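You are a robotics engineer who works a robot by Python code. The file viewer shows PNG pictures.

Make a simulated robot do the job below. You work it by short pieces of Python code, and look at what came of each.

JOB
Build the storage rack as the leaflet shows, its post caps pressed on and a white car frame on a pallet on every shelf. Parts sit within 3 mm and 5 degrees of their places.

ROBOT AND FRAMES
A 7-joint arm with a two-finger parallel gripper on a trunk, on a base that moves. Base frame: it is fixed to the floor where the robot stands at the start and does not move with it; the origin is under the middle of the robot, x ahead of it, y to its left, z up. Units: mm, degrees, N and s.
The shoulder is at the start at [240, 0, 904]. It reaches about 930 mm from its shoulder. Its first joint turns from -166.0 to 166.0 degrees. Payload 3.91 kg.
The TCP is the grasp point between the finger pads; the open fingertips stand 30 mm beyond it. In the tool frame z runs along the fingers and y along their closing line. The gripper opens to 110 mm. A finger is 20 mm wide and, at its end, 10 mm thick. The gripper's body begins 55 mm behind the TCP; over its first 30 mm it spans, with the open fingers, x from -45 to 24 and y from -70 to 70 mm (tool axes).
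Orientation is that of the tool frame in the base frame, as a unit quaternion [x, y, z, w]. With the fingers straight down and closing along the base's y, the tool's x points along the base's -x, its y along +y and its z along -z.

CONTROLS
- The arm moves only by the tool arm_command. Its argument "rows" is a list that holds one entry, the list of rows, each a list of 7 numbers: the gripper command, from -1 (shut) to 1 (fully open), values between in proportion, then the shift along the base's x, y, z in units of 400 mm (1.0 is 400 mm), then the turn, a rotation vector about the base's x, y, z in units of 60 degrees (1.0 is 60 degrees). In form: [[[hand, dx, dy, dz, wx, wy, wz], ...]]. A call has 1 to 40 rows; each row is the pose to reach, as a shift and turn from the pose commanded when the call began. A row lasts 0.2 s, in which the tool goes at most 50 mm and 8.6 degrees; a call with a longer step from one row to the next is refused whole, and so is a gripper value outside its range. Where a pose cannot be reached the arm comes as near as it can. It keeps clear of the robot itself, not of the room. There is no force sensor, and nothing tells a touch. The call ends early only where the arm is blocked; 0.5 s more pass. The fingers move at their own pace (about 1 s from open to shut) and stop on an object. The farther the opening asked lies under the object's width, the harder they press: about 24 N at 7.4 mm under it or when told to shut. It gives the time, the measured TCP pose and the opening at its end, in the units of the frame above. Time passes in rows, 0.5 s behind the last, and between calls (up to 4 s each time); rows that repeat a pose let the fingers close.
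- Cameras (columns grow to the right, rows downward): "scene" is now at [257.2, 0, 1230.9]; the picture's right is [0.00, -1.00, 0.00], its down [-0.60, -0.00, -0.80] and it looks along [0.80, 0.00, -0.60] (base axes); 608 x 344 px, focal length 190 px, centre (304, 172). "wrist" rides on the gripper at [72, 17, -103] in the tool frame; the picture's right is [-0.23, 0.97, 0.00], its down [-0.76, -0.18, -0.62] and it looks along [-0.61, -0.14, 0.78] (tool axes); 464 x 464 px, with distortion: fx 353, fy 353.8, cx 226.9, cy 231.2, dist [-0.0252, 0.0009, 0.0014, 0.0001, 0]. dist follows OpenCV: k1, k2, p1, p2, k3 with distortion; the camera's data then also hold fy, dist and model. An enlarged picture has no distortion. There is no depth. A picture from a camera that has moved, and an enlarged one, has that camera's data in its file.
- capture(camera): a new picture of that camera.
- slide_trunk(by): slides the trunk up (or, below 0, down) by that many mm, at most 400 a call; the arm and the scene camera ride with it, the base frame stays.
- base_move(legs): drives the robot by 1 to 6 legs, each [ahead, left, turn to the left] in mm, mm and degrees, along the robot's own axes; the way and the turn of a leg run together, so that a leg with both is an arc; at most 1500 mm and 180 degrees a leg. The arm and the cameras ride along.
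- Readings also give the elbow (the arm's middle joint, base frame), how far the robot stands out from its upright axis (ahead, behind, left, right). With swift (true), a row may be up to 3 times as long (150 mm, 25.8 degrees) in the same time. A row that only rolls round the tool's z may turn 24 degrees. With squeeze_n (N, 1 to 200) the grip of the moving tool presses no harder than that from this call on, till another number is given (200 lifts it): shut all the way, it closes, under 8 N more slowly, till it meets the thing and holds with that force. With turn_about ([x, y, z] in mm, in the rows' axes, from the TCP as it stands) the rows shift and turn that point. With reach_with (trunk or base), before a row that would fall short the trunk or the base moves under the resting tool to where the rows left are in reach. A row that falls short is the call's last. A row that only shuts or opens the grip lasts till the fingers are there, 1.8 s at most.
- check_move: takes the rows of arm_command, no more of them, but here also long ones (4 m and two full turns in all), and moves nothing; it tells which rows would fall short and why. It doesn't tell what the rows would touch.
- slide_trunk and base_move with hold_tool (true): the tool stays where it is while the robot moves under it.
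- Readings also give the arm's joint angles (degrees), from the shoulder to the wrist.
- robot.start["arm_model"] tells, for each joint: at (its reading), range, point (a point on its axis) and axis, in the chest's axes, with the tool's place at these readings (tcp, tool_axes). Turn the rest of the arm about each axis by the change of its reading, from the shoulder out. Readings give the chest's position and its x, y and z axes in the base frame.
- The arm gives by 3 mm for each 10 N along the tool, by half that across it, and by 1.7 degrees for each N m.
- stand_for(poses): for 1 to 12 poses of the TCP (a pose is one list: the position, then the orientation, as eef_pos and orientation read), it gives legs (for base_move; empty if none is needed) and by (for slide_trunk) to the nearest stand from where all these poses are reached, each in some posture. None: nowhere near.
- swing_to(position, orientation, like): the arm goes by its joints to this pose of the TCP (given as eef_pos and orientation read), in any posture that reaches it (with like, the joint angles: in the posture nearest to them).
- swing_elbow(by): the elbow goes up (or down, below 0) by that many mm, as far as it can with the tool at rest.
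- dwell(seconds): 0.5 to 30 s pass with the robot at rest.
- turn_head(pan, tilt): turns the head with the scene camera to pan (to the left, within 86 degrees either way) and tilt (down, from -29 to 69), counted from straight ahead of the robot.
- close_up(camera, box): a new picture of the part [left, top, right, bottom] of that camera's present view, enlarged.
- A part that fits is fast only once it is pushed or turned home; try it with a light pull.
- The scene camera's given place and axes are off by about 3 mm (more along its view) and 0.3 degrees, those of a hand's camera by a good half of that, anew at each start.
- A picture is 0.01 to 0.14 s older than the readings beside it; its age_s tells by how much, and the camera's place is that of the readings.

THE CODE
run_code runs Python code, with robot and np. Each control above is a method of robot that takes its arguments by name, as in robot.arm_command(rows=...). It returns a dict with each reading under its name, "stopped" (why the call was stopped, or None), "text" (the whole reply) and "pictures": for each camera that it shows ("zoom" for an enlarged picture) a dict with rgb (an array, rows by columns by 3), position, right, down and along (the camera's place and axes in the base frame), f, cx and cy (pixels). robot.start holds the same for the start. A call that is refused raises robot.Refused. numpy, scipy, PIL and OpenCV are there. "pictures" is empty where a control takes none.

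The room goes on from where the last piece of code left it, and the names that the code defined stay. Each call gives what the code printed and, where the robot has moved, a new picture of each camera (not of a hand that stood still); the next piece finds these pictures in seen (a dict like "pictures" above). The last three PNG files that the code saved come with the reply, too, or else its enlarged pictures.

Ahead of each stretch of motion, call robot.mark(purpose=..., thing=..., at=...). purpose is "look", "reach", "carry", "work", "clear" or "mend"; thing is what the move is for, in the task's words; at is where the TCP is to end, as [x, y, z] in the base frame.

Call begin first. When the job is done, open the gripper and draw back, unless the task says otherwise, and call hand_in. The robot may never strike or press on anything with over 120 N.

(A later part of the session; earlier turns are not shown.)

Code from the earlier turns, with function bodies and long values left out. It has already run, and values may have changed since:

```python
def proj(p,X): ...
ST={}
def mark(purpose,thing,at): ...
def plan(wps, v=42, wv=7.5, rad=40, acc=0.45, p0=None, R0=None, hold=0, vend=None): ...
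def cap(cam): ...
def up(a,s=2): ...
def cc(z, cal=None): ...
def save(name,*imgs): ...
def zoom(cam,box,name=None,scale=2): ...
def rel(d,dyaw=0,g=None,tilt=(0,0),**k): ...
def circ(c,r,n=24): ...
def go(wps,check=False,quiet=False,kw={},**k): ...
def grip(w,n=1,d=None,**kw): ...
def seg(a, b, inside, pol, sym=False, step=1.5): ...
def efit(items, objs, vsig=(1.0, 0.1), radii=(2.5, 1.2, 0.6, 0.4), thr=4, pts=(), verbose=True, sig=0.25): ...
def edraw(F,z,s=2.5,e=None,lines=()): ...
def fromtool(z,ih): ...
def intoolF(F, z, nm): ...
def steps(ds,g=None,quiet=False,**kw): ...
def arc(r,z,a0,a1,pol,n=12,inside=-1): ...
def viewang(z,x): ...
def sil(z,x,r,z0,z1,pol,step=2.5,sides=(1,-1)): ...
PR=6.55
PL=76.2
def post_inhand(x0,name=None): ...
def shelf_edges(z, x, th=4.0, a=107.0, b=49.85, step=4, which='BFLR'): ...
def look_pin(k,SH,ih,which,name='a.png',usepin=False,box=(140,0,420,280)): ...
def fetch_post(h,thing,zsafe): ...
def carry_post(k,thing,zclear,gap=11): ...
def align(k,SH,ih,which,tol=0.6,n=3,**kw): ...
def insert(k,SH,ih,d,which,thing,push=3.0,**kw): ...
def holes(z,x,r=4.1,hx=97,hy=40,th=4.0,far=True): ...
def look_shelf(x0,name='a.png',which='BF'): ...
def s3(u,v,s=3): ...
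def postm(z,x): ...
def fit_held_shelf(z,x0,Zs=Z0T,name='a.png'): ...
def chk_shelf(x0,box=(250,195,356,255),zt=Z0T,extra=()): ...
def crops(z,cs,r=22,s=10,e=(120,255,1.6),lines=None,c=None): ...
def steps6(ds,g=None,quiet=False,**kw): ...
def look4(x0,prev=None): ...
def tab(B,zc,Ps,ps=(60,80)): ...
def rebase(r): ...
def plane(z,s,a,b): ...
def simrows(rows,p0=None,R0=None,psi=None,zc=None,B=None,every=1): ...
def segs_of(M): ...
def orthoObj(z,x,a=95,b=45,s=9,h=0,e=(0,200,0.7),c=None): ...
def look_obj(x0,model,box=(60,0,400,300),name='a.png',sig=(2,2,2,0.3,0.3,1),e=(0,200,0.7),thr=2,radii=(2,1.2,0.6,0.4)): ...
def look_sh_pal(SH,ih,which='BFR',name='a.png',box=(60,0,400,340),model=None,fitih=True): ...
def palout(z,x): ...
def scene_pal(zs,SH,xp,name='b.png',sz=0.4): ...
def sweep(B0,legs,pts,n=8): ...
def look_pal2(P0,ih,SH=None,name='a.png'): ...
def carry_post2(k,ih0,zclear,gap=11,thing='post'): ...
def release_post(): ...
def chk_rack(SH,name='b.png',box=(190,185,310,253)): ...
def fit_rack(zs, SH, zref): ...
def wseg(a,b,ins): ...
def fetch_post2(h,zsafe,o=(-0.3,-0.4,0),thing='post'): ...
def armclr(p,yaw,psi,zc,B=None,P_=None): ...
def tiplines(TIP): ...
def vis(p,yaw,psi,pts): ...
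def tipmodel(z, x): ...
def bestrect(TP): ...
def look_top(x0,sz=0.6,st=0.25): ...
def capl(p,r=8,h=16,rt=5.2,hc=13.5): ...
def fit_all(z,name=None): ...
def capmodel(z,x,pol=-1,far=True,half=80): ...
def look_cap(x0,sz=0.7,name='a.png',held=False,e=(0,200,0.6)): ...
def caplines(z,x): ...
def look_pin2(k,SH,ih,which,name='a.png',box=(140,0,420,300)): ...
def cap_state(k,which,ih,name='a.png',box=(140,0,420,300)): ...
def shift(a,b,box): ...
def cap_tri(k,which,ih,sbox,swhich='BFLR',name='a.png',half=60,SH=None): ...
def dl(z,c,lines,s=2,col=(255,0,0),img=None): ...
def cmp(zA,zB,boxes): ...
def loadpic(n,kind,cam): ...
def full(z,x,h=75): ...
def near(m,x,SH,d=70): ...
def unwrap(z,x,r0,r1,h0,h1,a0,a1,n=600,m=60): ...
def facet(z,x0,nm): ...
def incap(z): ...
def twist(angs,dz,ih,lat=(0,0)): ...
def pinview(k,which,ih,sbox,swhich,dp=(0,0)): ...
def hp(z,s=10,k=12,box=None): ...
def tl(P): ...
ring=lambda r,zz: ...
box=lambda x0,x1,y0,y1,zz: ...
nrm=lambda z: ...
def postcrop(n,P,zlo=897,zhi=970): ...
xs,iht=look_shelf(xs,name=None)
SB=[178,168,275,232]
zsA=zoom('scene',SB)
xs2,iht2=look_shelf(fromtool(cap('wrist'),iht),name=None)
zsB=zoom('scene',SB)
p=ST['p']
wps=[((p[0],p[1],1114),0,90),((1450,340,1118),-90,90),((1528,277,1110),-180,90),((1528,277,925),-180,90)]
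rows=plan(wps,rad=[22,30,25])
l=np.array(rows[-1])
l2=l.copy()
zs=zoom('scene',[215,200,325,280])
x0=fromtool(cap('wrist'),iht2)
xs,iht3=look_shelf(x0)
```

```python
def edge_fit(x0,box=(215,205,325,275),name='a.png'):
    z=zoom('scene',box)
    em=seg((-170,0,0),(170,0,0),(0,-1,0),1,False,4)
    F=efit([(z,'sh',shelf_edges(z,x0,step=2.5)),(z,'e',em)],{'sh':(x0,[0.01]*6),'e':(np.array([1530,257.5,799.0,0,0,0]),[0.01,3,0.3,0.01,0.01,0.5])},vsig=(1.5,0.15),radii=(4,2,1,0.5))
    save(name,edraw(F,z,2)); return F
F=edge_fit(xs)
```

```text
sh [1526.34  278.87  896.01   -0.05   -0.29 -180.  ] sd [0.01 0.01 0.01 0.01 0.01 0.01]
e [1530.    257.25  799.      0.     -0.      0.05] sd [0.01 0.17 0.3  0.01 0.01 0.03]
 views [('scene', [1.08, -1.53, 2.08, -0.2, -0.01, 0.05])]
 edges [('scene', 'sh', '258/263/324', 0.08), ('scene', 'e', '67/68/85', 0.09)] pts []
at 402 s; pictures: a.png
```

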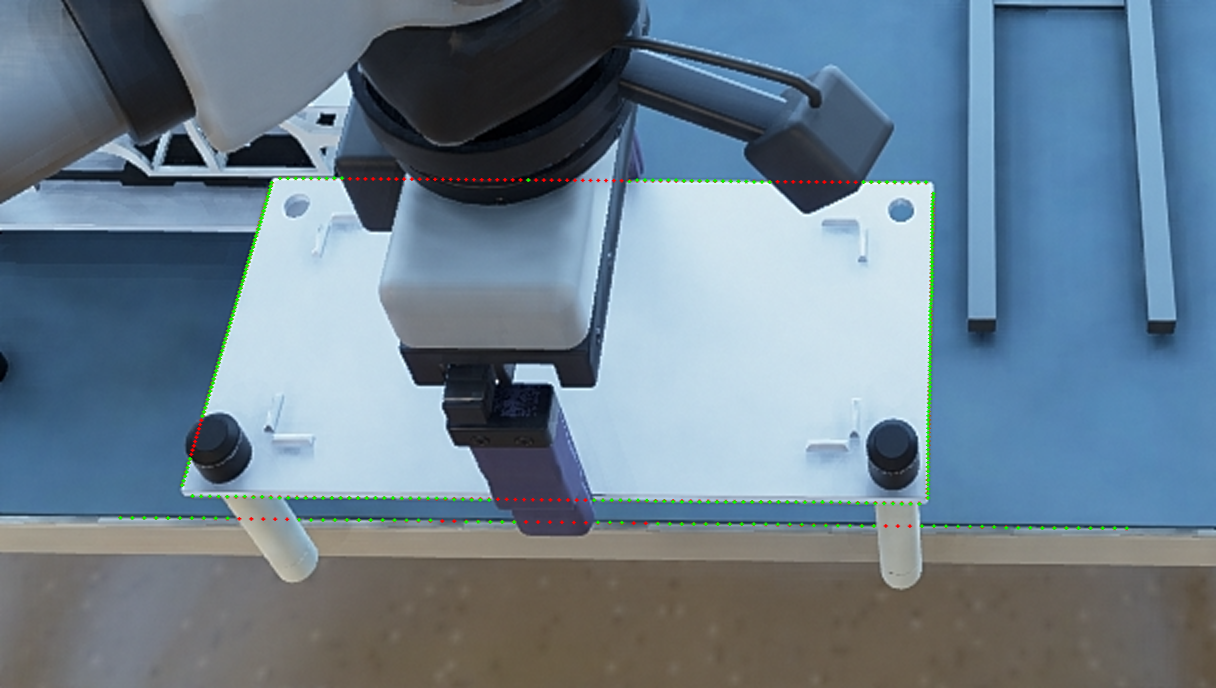

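```python
go([rel((0,1,-45)),rel((0,5.3,-84))],vend=8,check=True)
xs,iht3=look_shelf(fromtool(cap('wrist'),iht3),name='c.png')
F=edge_fit(xs)
```

```text
t 403.1 p [1526.97  283.06  840.99] eef [1526.58  284.19  840.4 ] yaw -179.94 zaxis deg [0.23 0.05] w 99.4 | q [-92.  88. 105. 141. 103.  82.  41.] elb [1278.   23. 1104.] chest z 1125.1 stopped None
   meas-cmd [-2.3  -2.13 -0.61] eef-cmd [-2.69 -1.   -1.2 ] rot [-0.02 -0.05  0.52]
shelf [1526.29  283.34  814.53    0.08   -0.31 -179.94] in tool [-0.78 -0.26 26.45] 82/83
sh [1526.29  283.34  814.53    0.08   -0.31 -179.94] sd [0.01 0.01 0.01 0.01 0.01 0.01]
e [1530.    257.19  799.      0.     -0.      0.1 ] sd [0.01 0.13 0.3  0.01 0.01 0.03]
 views [('scene', [0.69, -0.82, 0.21, -0.08, -0.04, 0.01])]
 edges [('scene', 'sh', '232/252/324', 0.08), ('scene', 'e', '30/33/85', 0.09)] pts []
at 403 s; pictures: scene, wrist, c.png, a.png
```

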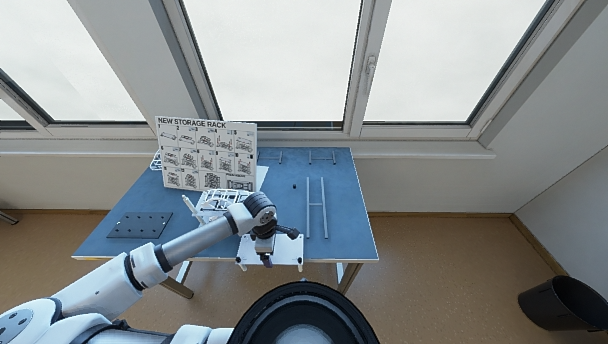

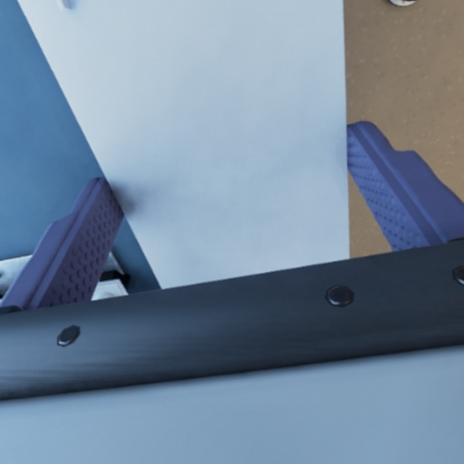

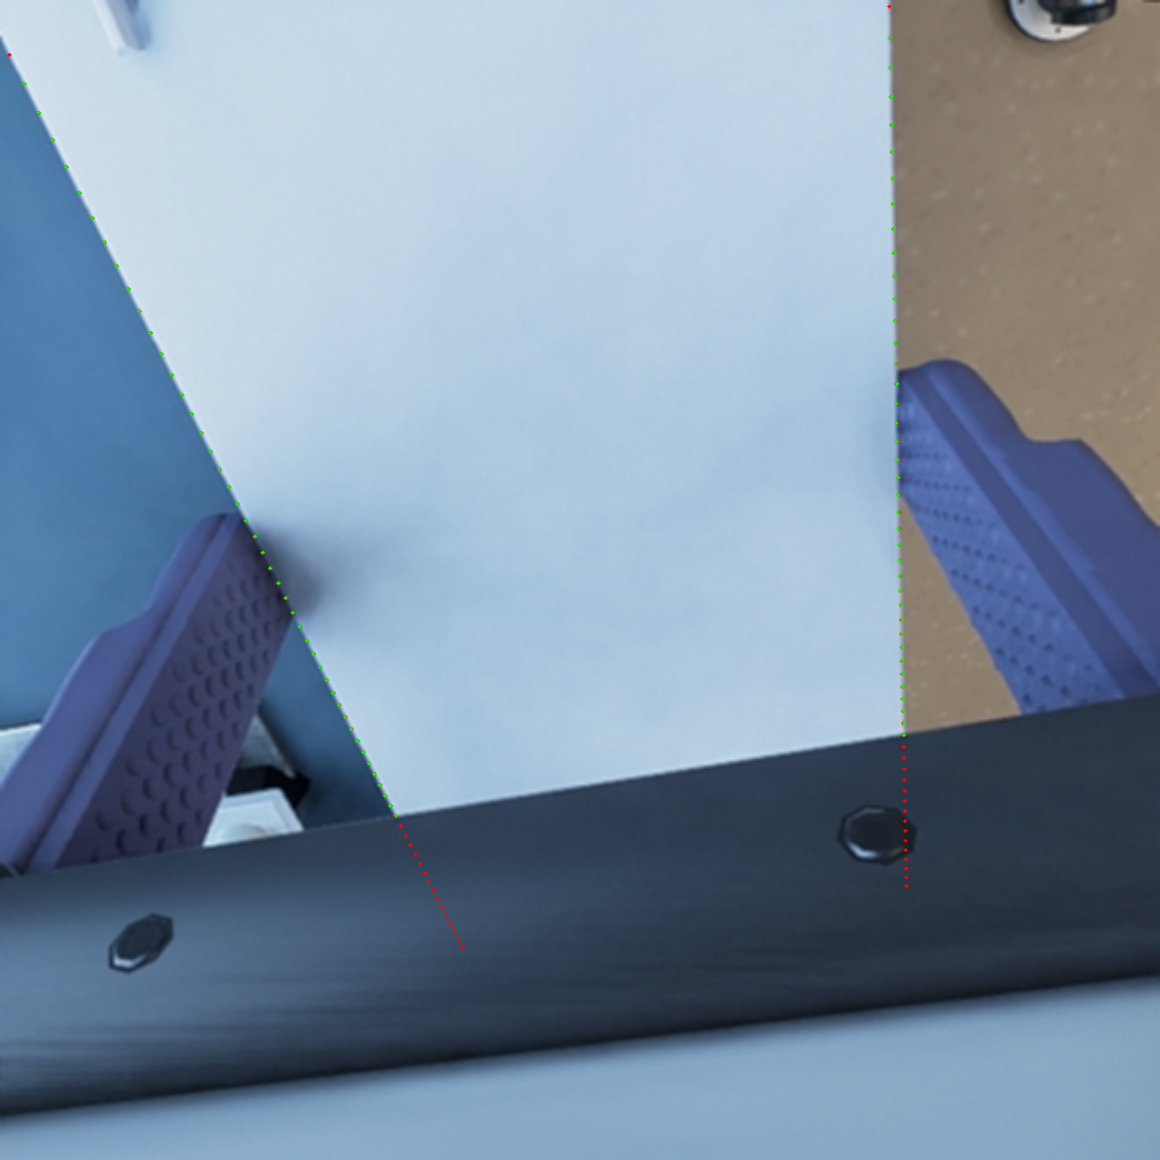

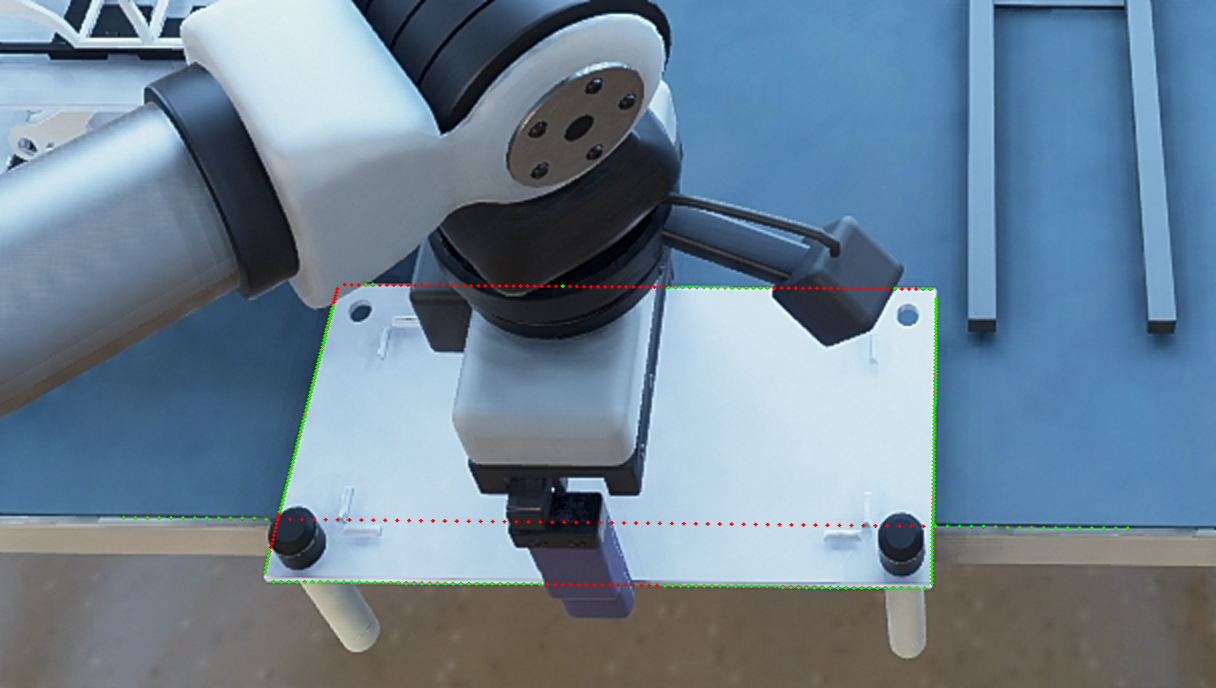

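```python
steps([(0,1,-4),(0,1.8,-8),(0,1.8,-10.8),(0,1.8,-12.5)])
xs,iht3=look_shelf(fromtool(cap('wrist'),iht3),name='c.png')
F=edge_fit(xs)
```

```text
t 404.2 p [1527.88  286.11  830.09] eef [1528.14  285.65  830.2 ] yaw 179.92 zaxis deg [ 0.11 -0.1 ] w 99.4 | q [-91.  87. 107. 140. 105.  81.  41.] elb [1281.   30. 1098.] chest z 1125.2 stopped None
   meas-cmd [-1.4  -0.88  0.99] eef-cmd [-1.13 -1.34  1.1 ] rot [-0.17  0.06  0.39]
shelf [1527.06  286.32  803.48   -0.07   -0.12  179.92] in tool [-0.87 -0.25 26.61] 83/84
sh [1527.06  286.32  803.48   -0.07   -0.12  179.92] sd [0.01 0.01 0.01 0.01 0.01 0.01]
e [1530.    258.5   799.      0.      0.     -0.02] sd [0.01 0.13 0.3  0.01 0.01 0.03]
 views [('scene', [0.13, -1.15, 1.03, -0.05, 0.1, 0.07])]
 edges [('scene', 'sh', '235/254/324', 0.08), ('scene', 'e', '31/32/85', 0.09)] pts []
at 404 s; pictures: scene, wrist, c.png, a.png
```

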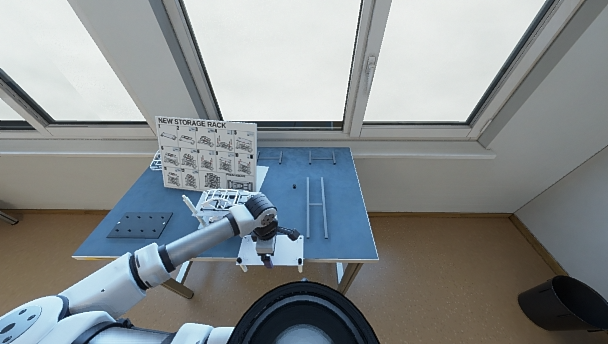

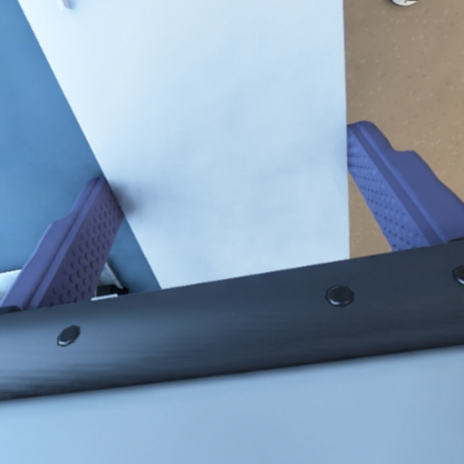

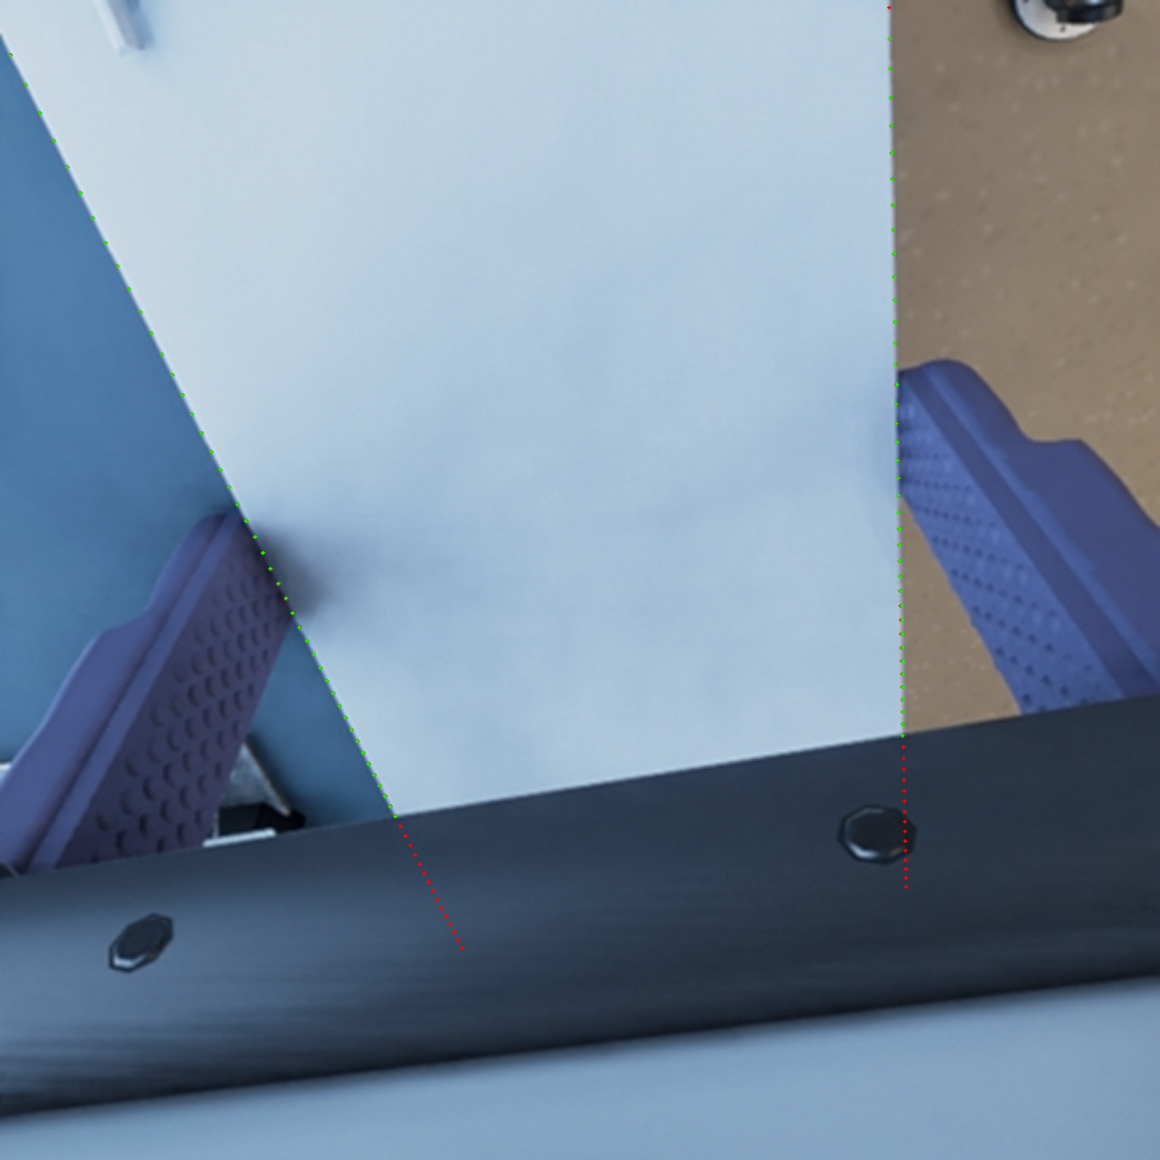

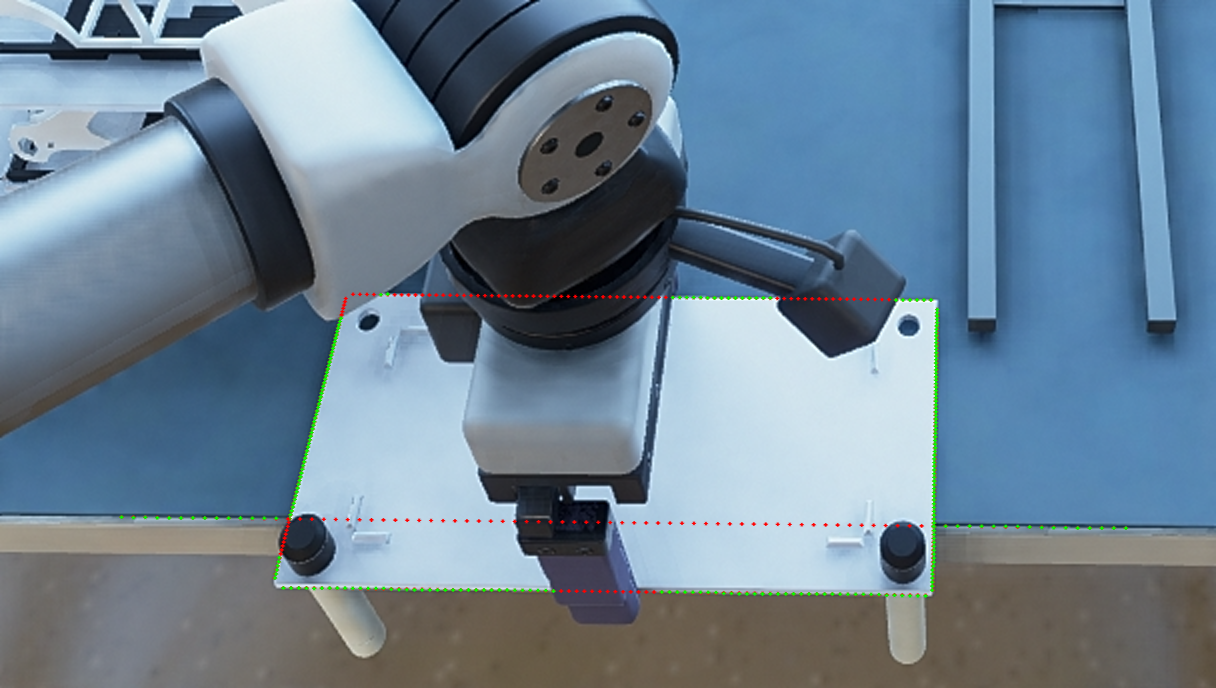

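```python
mark('clear','top shelf',ST['p']+[0,0,60])
zsA=zoom('scene',(225,225,315,275))
grip(103,d=np.array([0,0,1.0]))
zsB=zoom('scene',(225,225,315,275)); save('b.png',np.vstack([up(zsA['rgb'],2),up(zsB['rgb'],2)]))
XT,t=look_shelf(xs,name=None)
```

```text
grip 103 -> 103.1 None [1527.85  286.13  829.96]
shelf [1527.    286.3   803.49   -0.07   -0.07  179.92] in tool [-0.88 -0.18 26.47] 81/83
at 405 s; pictures: scene, wrist, b.png
```

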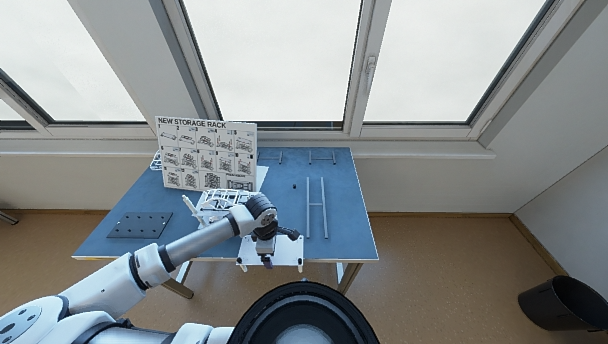

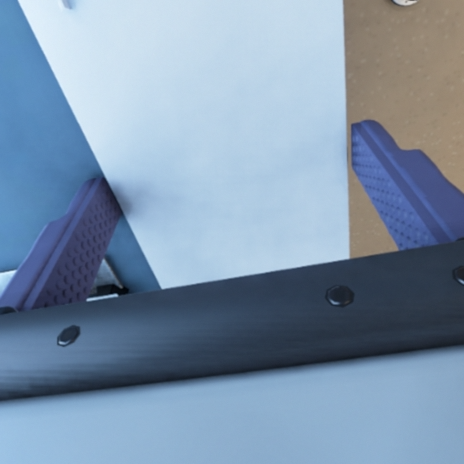

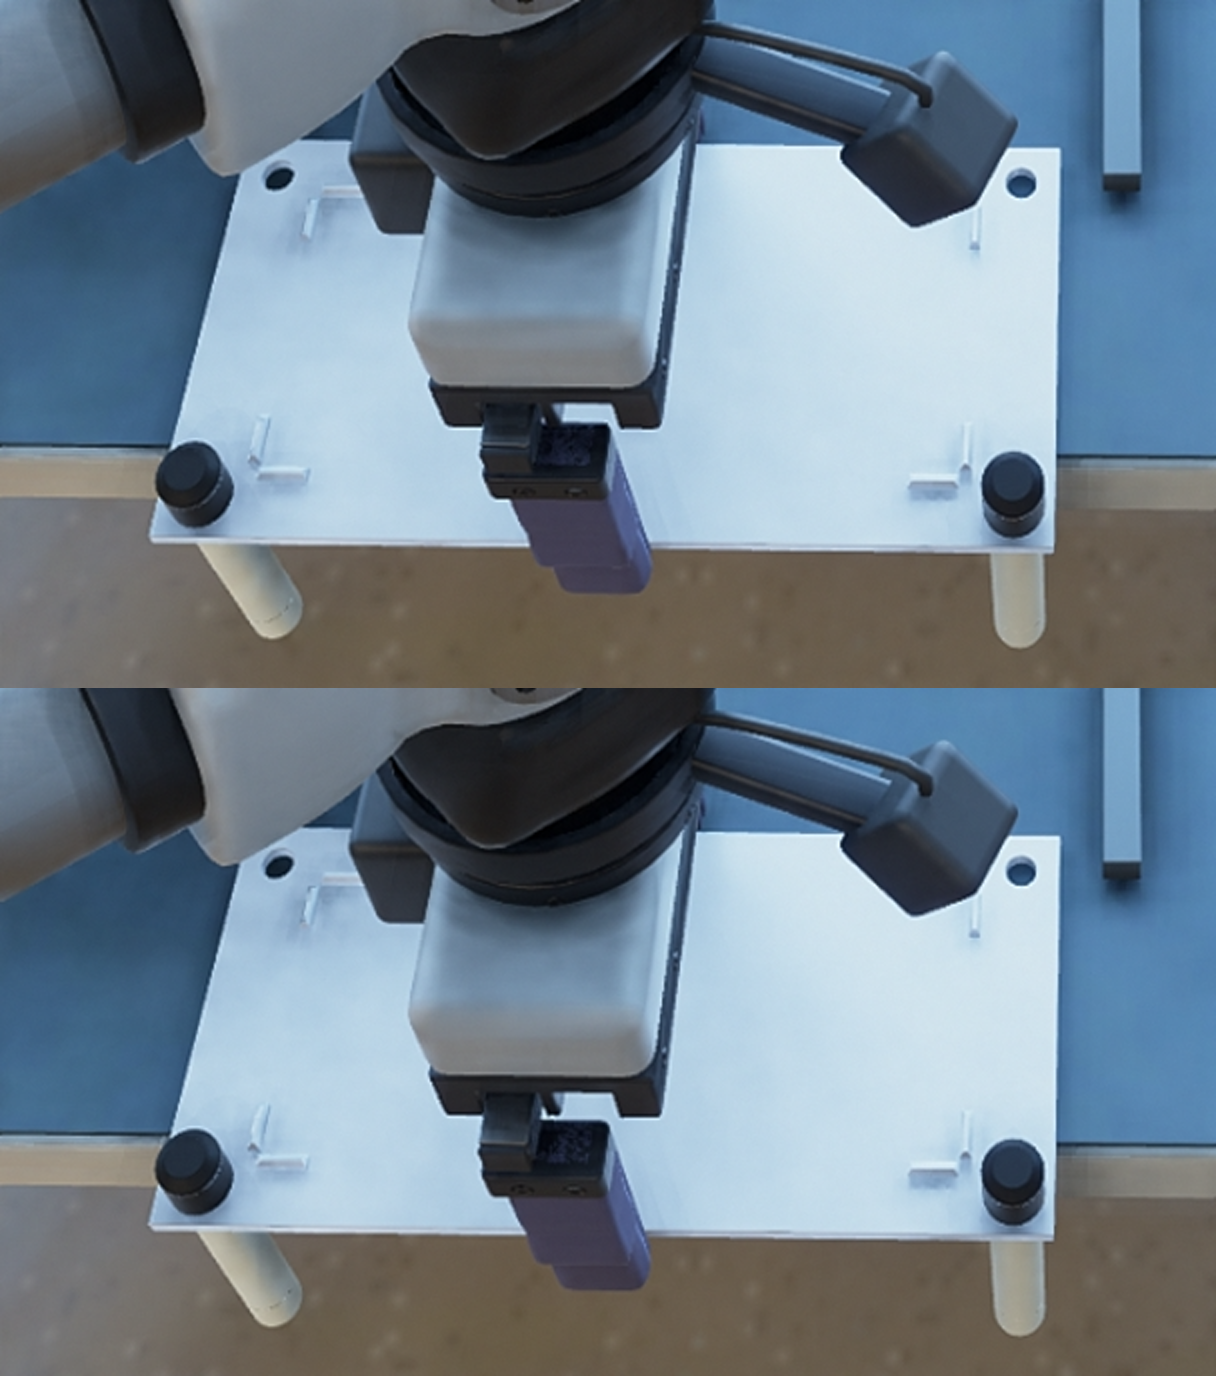

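```python
p=ST['p']
mark('mend','upper front-right post',(1467,365.4,971))
wps=[((p[0],p[1],845),180,109),((p[0],p[1],880),180,106),((1520,295,1032),180,40),((1467,365.4,1036),180,34),((1467,365.4,972),180,30)]
go(wps,rad=[5,10,40,16],vend=8,check=True)
ih0=post_inhand([1467,365.4,897.3,0,0,0],'a.png')
```

```text
t 408.0 p [1466.83  365.18  969.06] eef [1467.65  365.72  971.6 ] yaw 179.91 zaxis deg [ 0.11 -0.22] w 30.1 | q [-87.  95.  85. 124.  83.  91.  54.] elb [1281.   54. 1164.] chest z 1128.6 stopped None
   meas-cmd [-1.6  -1.09 -3.07] eef-cmd [-0.78 -0.54 -0.53] rot [-0.31  0.    0.33]
post [1468.49  364.9   897.      0.22   -0.01   -0.  ] inliers 35 52 bottom in tool [ 1.53  0.   72.06]
at 408 s; pictures: scene, wrist, a.png
```

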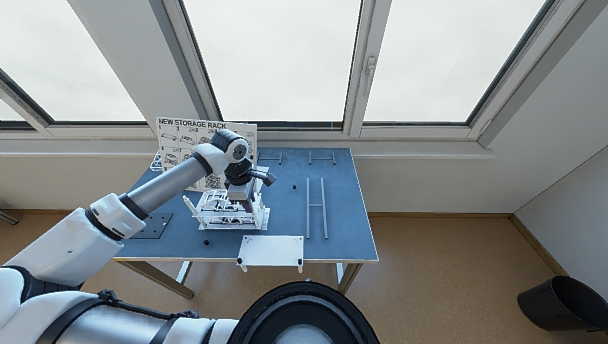

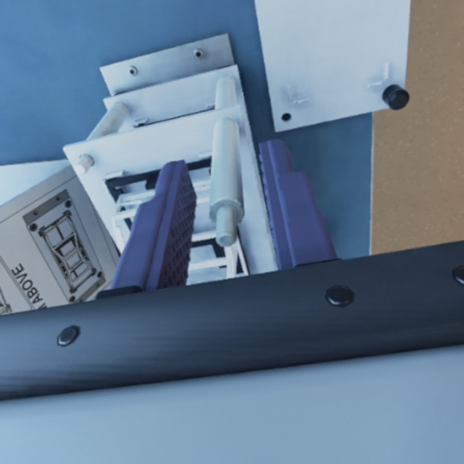

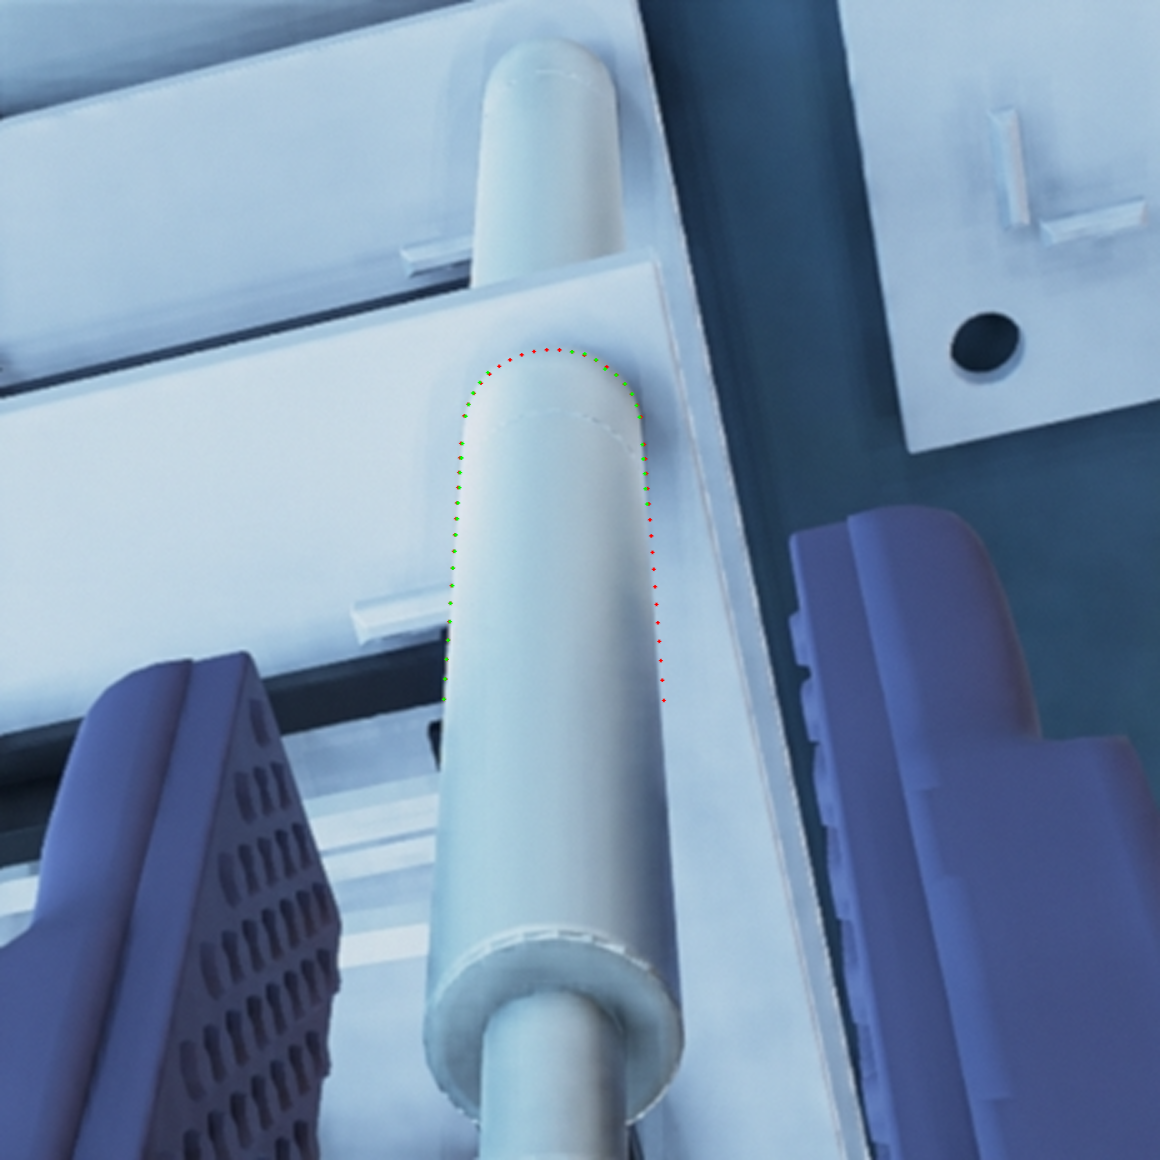

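```python
def post2(x0,name=None,sz=1.5,held=True,st=(0.5,0.3)):
    z=zoom('wrist',[135,70,320,255]); x0=np.array(x0,float); a,_=viewang(z,x0)
    m=sil(z,x0,PR,1,42 if held else PL-2,0)+arc(PR,0,a-75,a+75,0,20)
    m2=arc(2.4,PL+14.2,a+110,a+250,0,8)*0+sil(z,x0,3.5,PL+4,PL+12,0,1.0)+arc(3.5,PL+13,a+120,a+240,0,10)
    F=efit([(z,'p',m)],{'p':(x0,[3,3,sz,*st,0.001])},vsig=(0.01,0.01),radii=(2.5,1.2,0.5),thr=1.5,verbose=False)
    ih=intoolF(F,z,'p'); print('post',F['p'],'inl',(abs(F['_er'][0])<0.25).sum(),len(m),'bottom in tool',ih[0])
    if name:
        L=[F['_tw']('p',circ([0,0,h],r)) for h,r in ((PL,PR),(PL+14,2.5),(PL+13,3.5))]
        save(name,edraw(F,z,lines=L))
    return ih
grip(0)
x0=fromtool(cap('wrist'),ih0); x0[2]=ST['p'][2]-((ST['p'][2]+ST['pe'][2])/2-896.6); x0[3:]=0
ihp=post2(x0,'a.png',sz=0.3)
steps([(0,0,3),(0,0,7),(0,0,12),(0,0,17)])
zs=zoom('scene',SB); save('b.png',up(zs['rgb'],2))
```

```text
grip 0 -> 12.1 None [1466.74  365.13  969.17]
post [1467.78  364.94  895.31   -0.11   -0.01    0.  ] inl 38 52 bottom in tool [ 0.92 -0.07 73.86]
t 409.8 p [1466.73  365.37  986.86] eef [1466.02  366.24  986.9 ] yaw 179.90 zaxis deg [ 0.03 -0.19] w 12.1 | q [-87.  96.  83. 124.  81.  92.  54.] elb [1285.   54. 1175.] chest z 1128.6 stopped None
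   meas-cmd [-1.7  -0.89 -2.27] eef-cmd [-2.4  -0.02 -2.23] rot [-0.29  0.07  0.32]
at 410 s; pictures: scene, wrist, a.png, b.png
```

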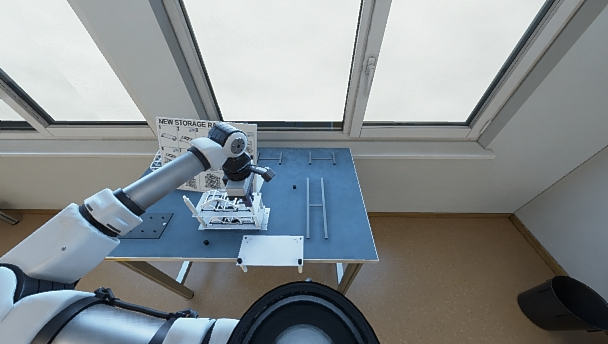

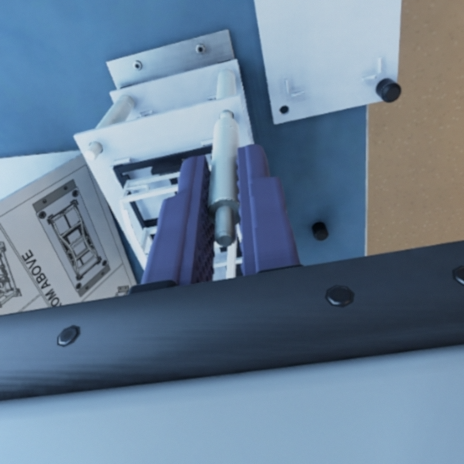

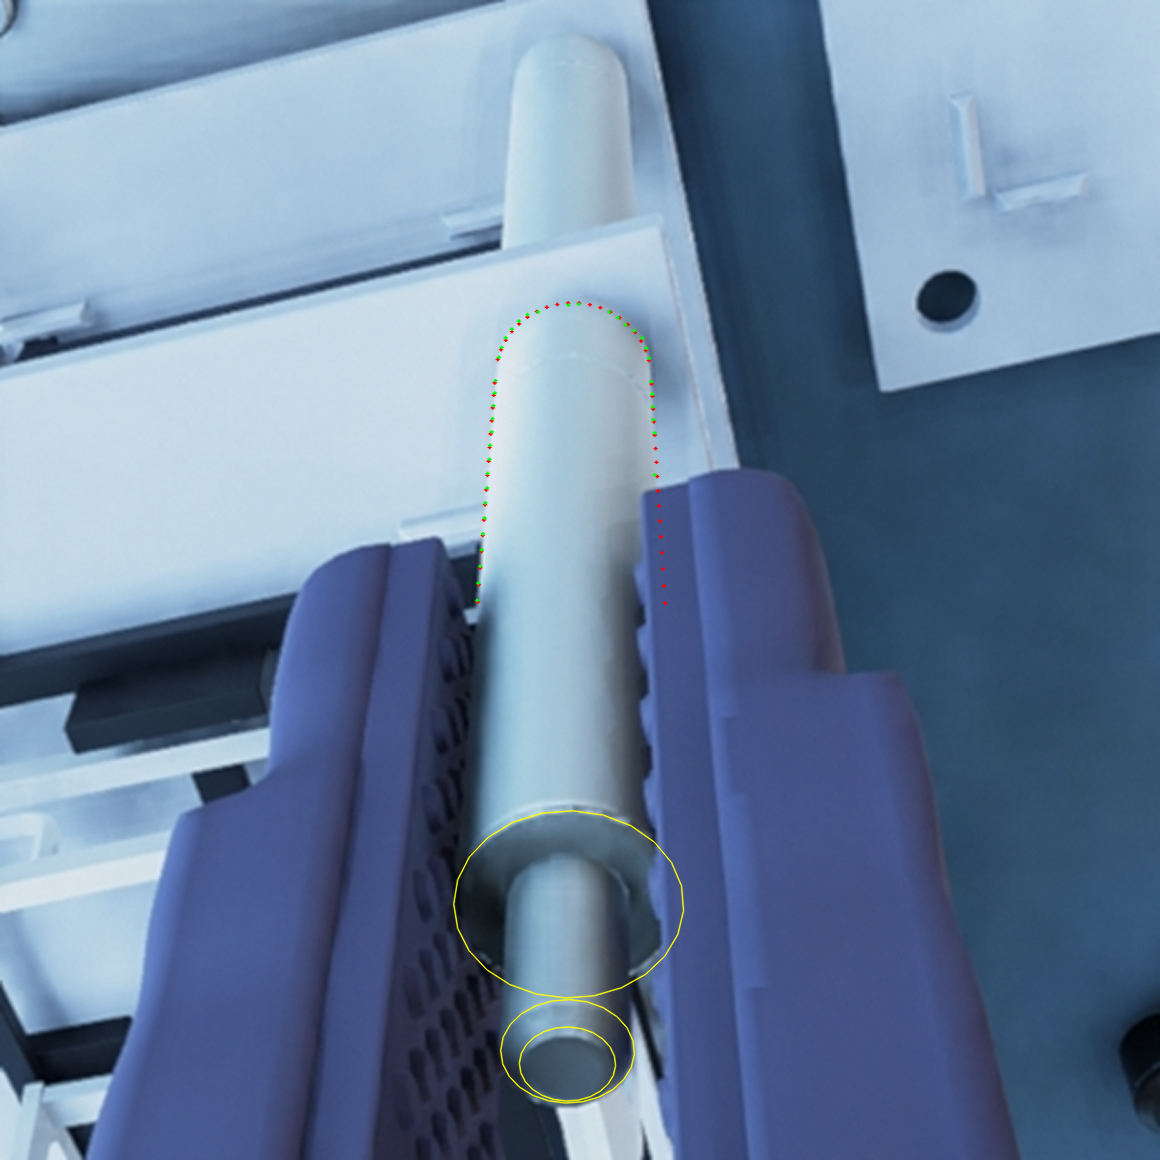

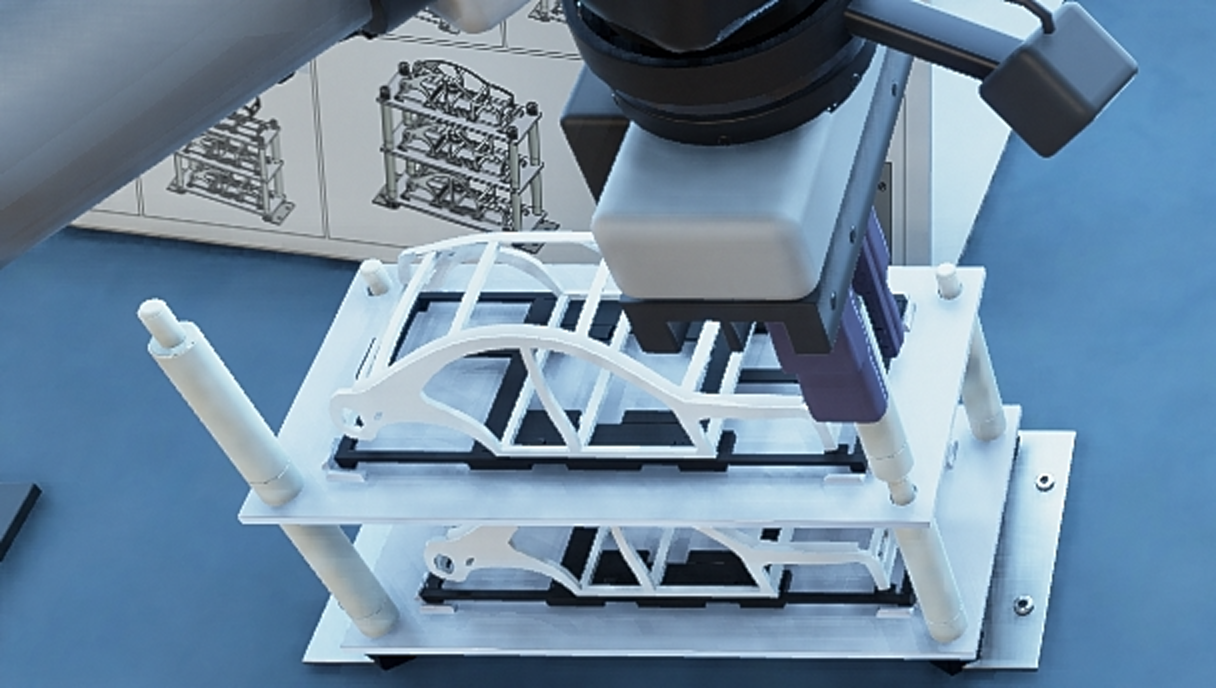

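```python
PK={}
def stand_post(u_,n_,ih,zc,name='b.png',ztab=799.3):
    p=ST['p']; zt=ztab+ih[0][2]
    mark('mend','post',(u_,n_,zt))
    wps=[((p[0],p[1],zc),180,0),((u_,n_,zc),180,0),((u_,n_,zt+6),180,0)]
    go(wps,rad=[10,25],vend=6,check=True,quiet=True)
    e0=(ST['p']+ST['pe'])/2; dz=e0[2]-zt+1.4
    steps([(0,0,-dz*0.5),(0,0,-dz*0.82),(0,0,-dz)],quiet=True)
    e1=(ST['p']+ST['pe'])/2; print('from',e0,'asked',-dz,'went',e1-e0,'load',e1-ST['cp'],'zaxis',np.degrees(ST['R'][:2,2]))
    c=proj(cc(cap('scene')),ST['p']-[0,0,60])[0]; zs=zoom('scene',[c[0]-20,c[1]-14,c[0]+20,c[1]+10]); save(name,up(zs['rgb'],2))
stand_post(1545,395,ihp,1002)
```

```text
from [1545.9   395.29  881.26] asked -9.508562912161233 went [-0.35 -0.08 -6.99] load [-1.15 -0.67  2.35] zaxis [0.02 0.37]
at 413 s; pictures: scene, wrist, b.png
```

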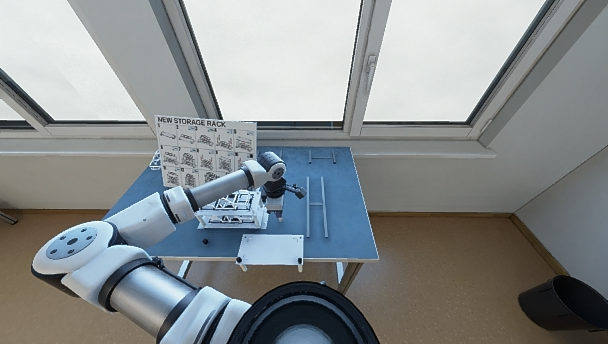

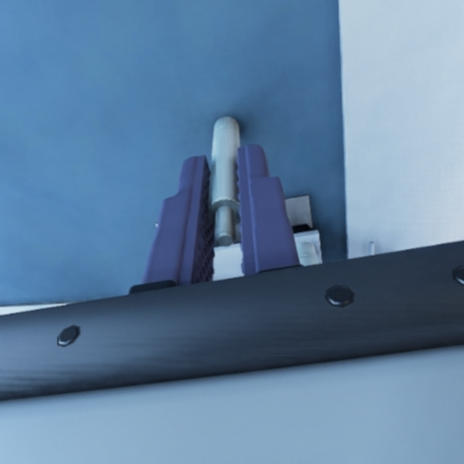

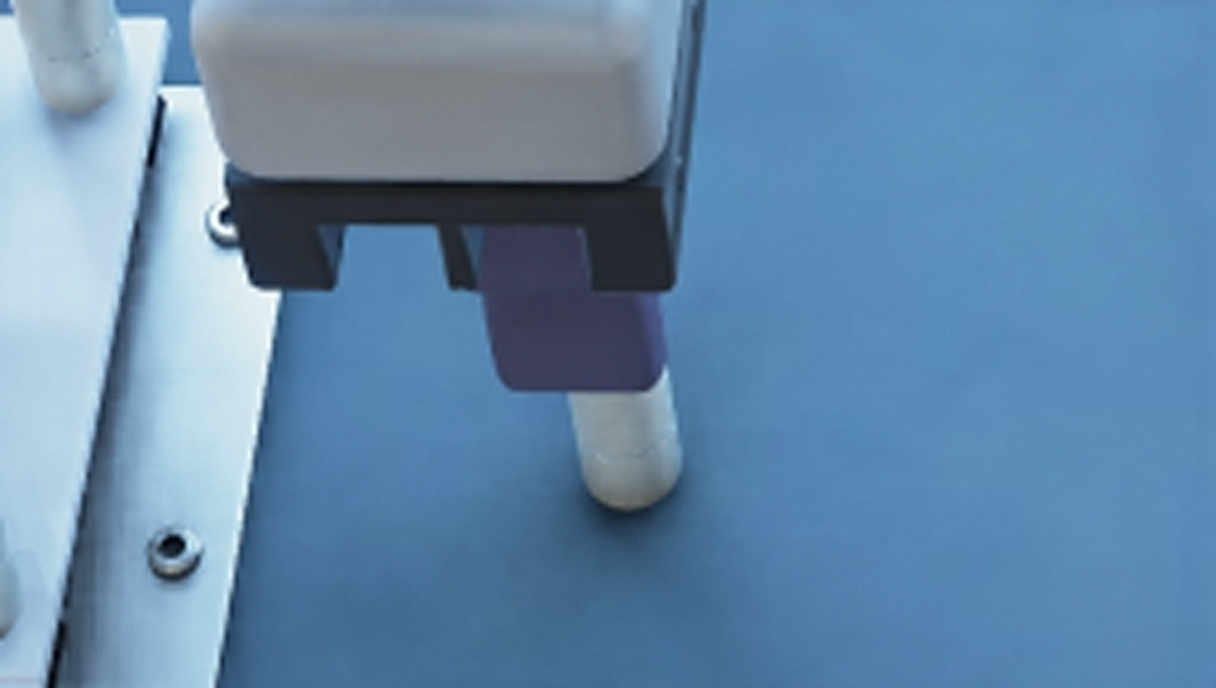

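```python
def let_stand(key,ih,un=1.8,name='a.png'):
    steps([(0,0,un)],quiet=True)
    mark('clear','post',ST['p']+[0,0,60]); grip(30)
    x0=fromtool(cap('wrist'),ih); x0[3:]=0
    i2=post2(x0,name,sz=0.3,held=False,st=(0.2,0.2))
    PK[key]=((ST['p']+ST['pe'])/2+ST['R']@i2[0]); print(key,PK[key])
let_stand('f1',ihp)
```

```text
grip 30 -> 29.9 None [1545.27  395.44  874.31]
post [1546.47  395.81  800.32    0.08   -0.14   -0.  ] inl 73 78 bottom in tool [ 1.16  0.02 73.99]
f1 [1546.84  395.76  800.32]
at 414 s; pictures: scene, wrist, a.png
```

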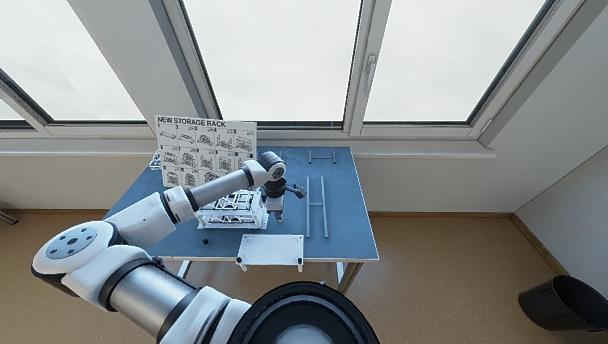

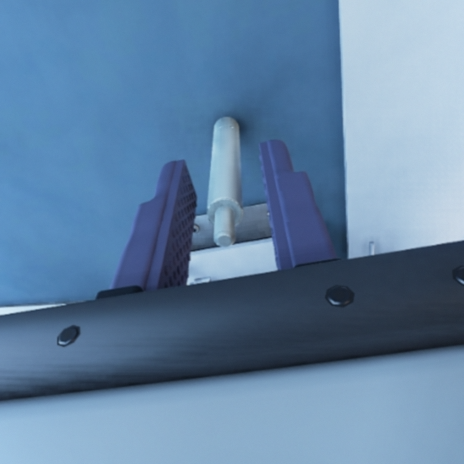

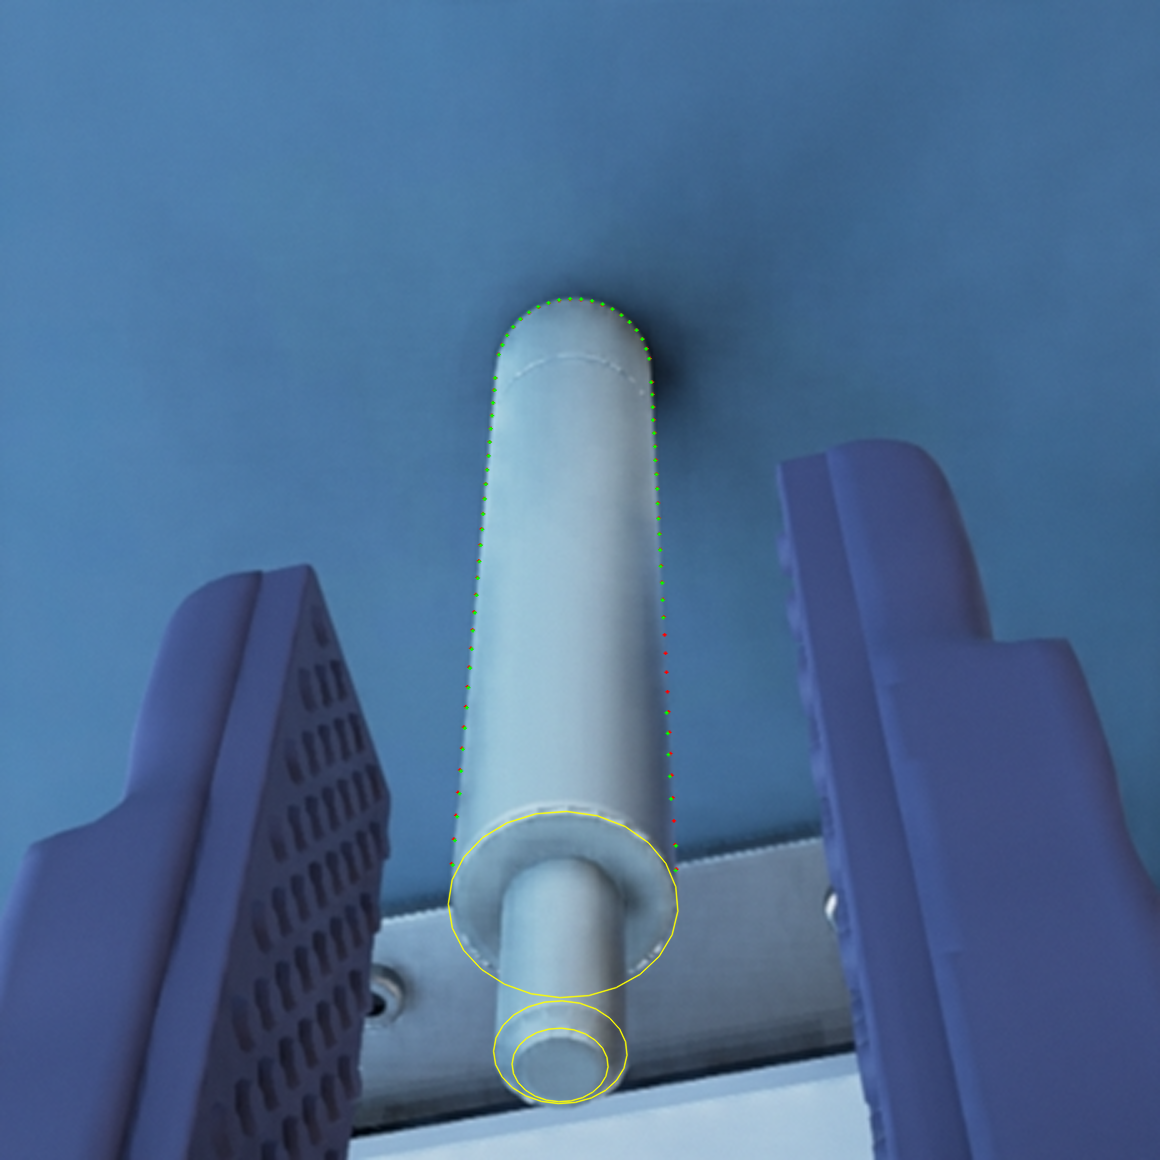

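```python
def reach_post(u_,n_,zb,zc,thing,name='a.png',up_=None):
    p=ST['p']; mark('mend',thing,(u_,n_,zb+74.5))
    wps=[((p[0],p[1],up_ or zc),180,32),((u_,n_,zc),180,34),((u_,n_,zb+75),180,30)]
    go(wps,rad=[min(35,(up_ or zc)-p[2]-55),14],vend=8,check=True)
    x0=np.array([u_,n_,ST['p'][2]-((ST['p'][2]+ST['pe'][2])/2-zb),0,0,0])
    return post2(x0,name,sz=0.3,held=False)
ih0=reach_post(1273.3,365.3,897.3,1038,'upper front-left post')
```

```text
t 417.9 p [1272.74  362.98  969.81] eef [1273.46  363.47  969.4 ] yaw -179.95 zaxis deg [ 0.18 -0.08] w 31.2 | q [-96.  93.  85. 101.  86.  94.  85.] elb [1279.    2. 1145.] chest z 1120.1 stopped None
   meas-cmd [-1.99 -2.77 -1.9 ] eef-cmd [-1.26 -2.28 -2.31] rot [-0.07 -0.13  0.27]
post [1272.97  364.61  897.45   -0.02   -0.19   -0.  ] inl 67 78 bottom in tool [ 0.01 -1.73 72.35]
at 418 s; pictures: scene, wrist, a.png
```

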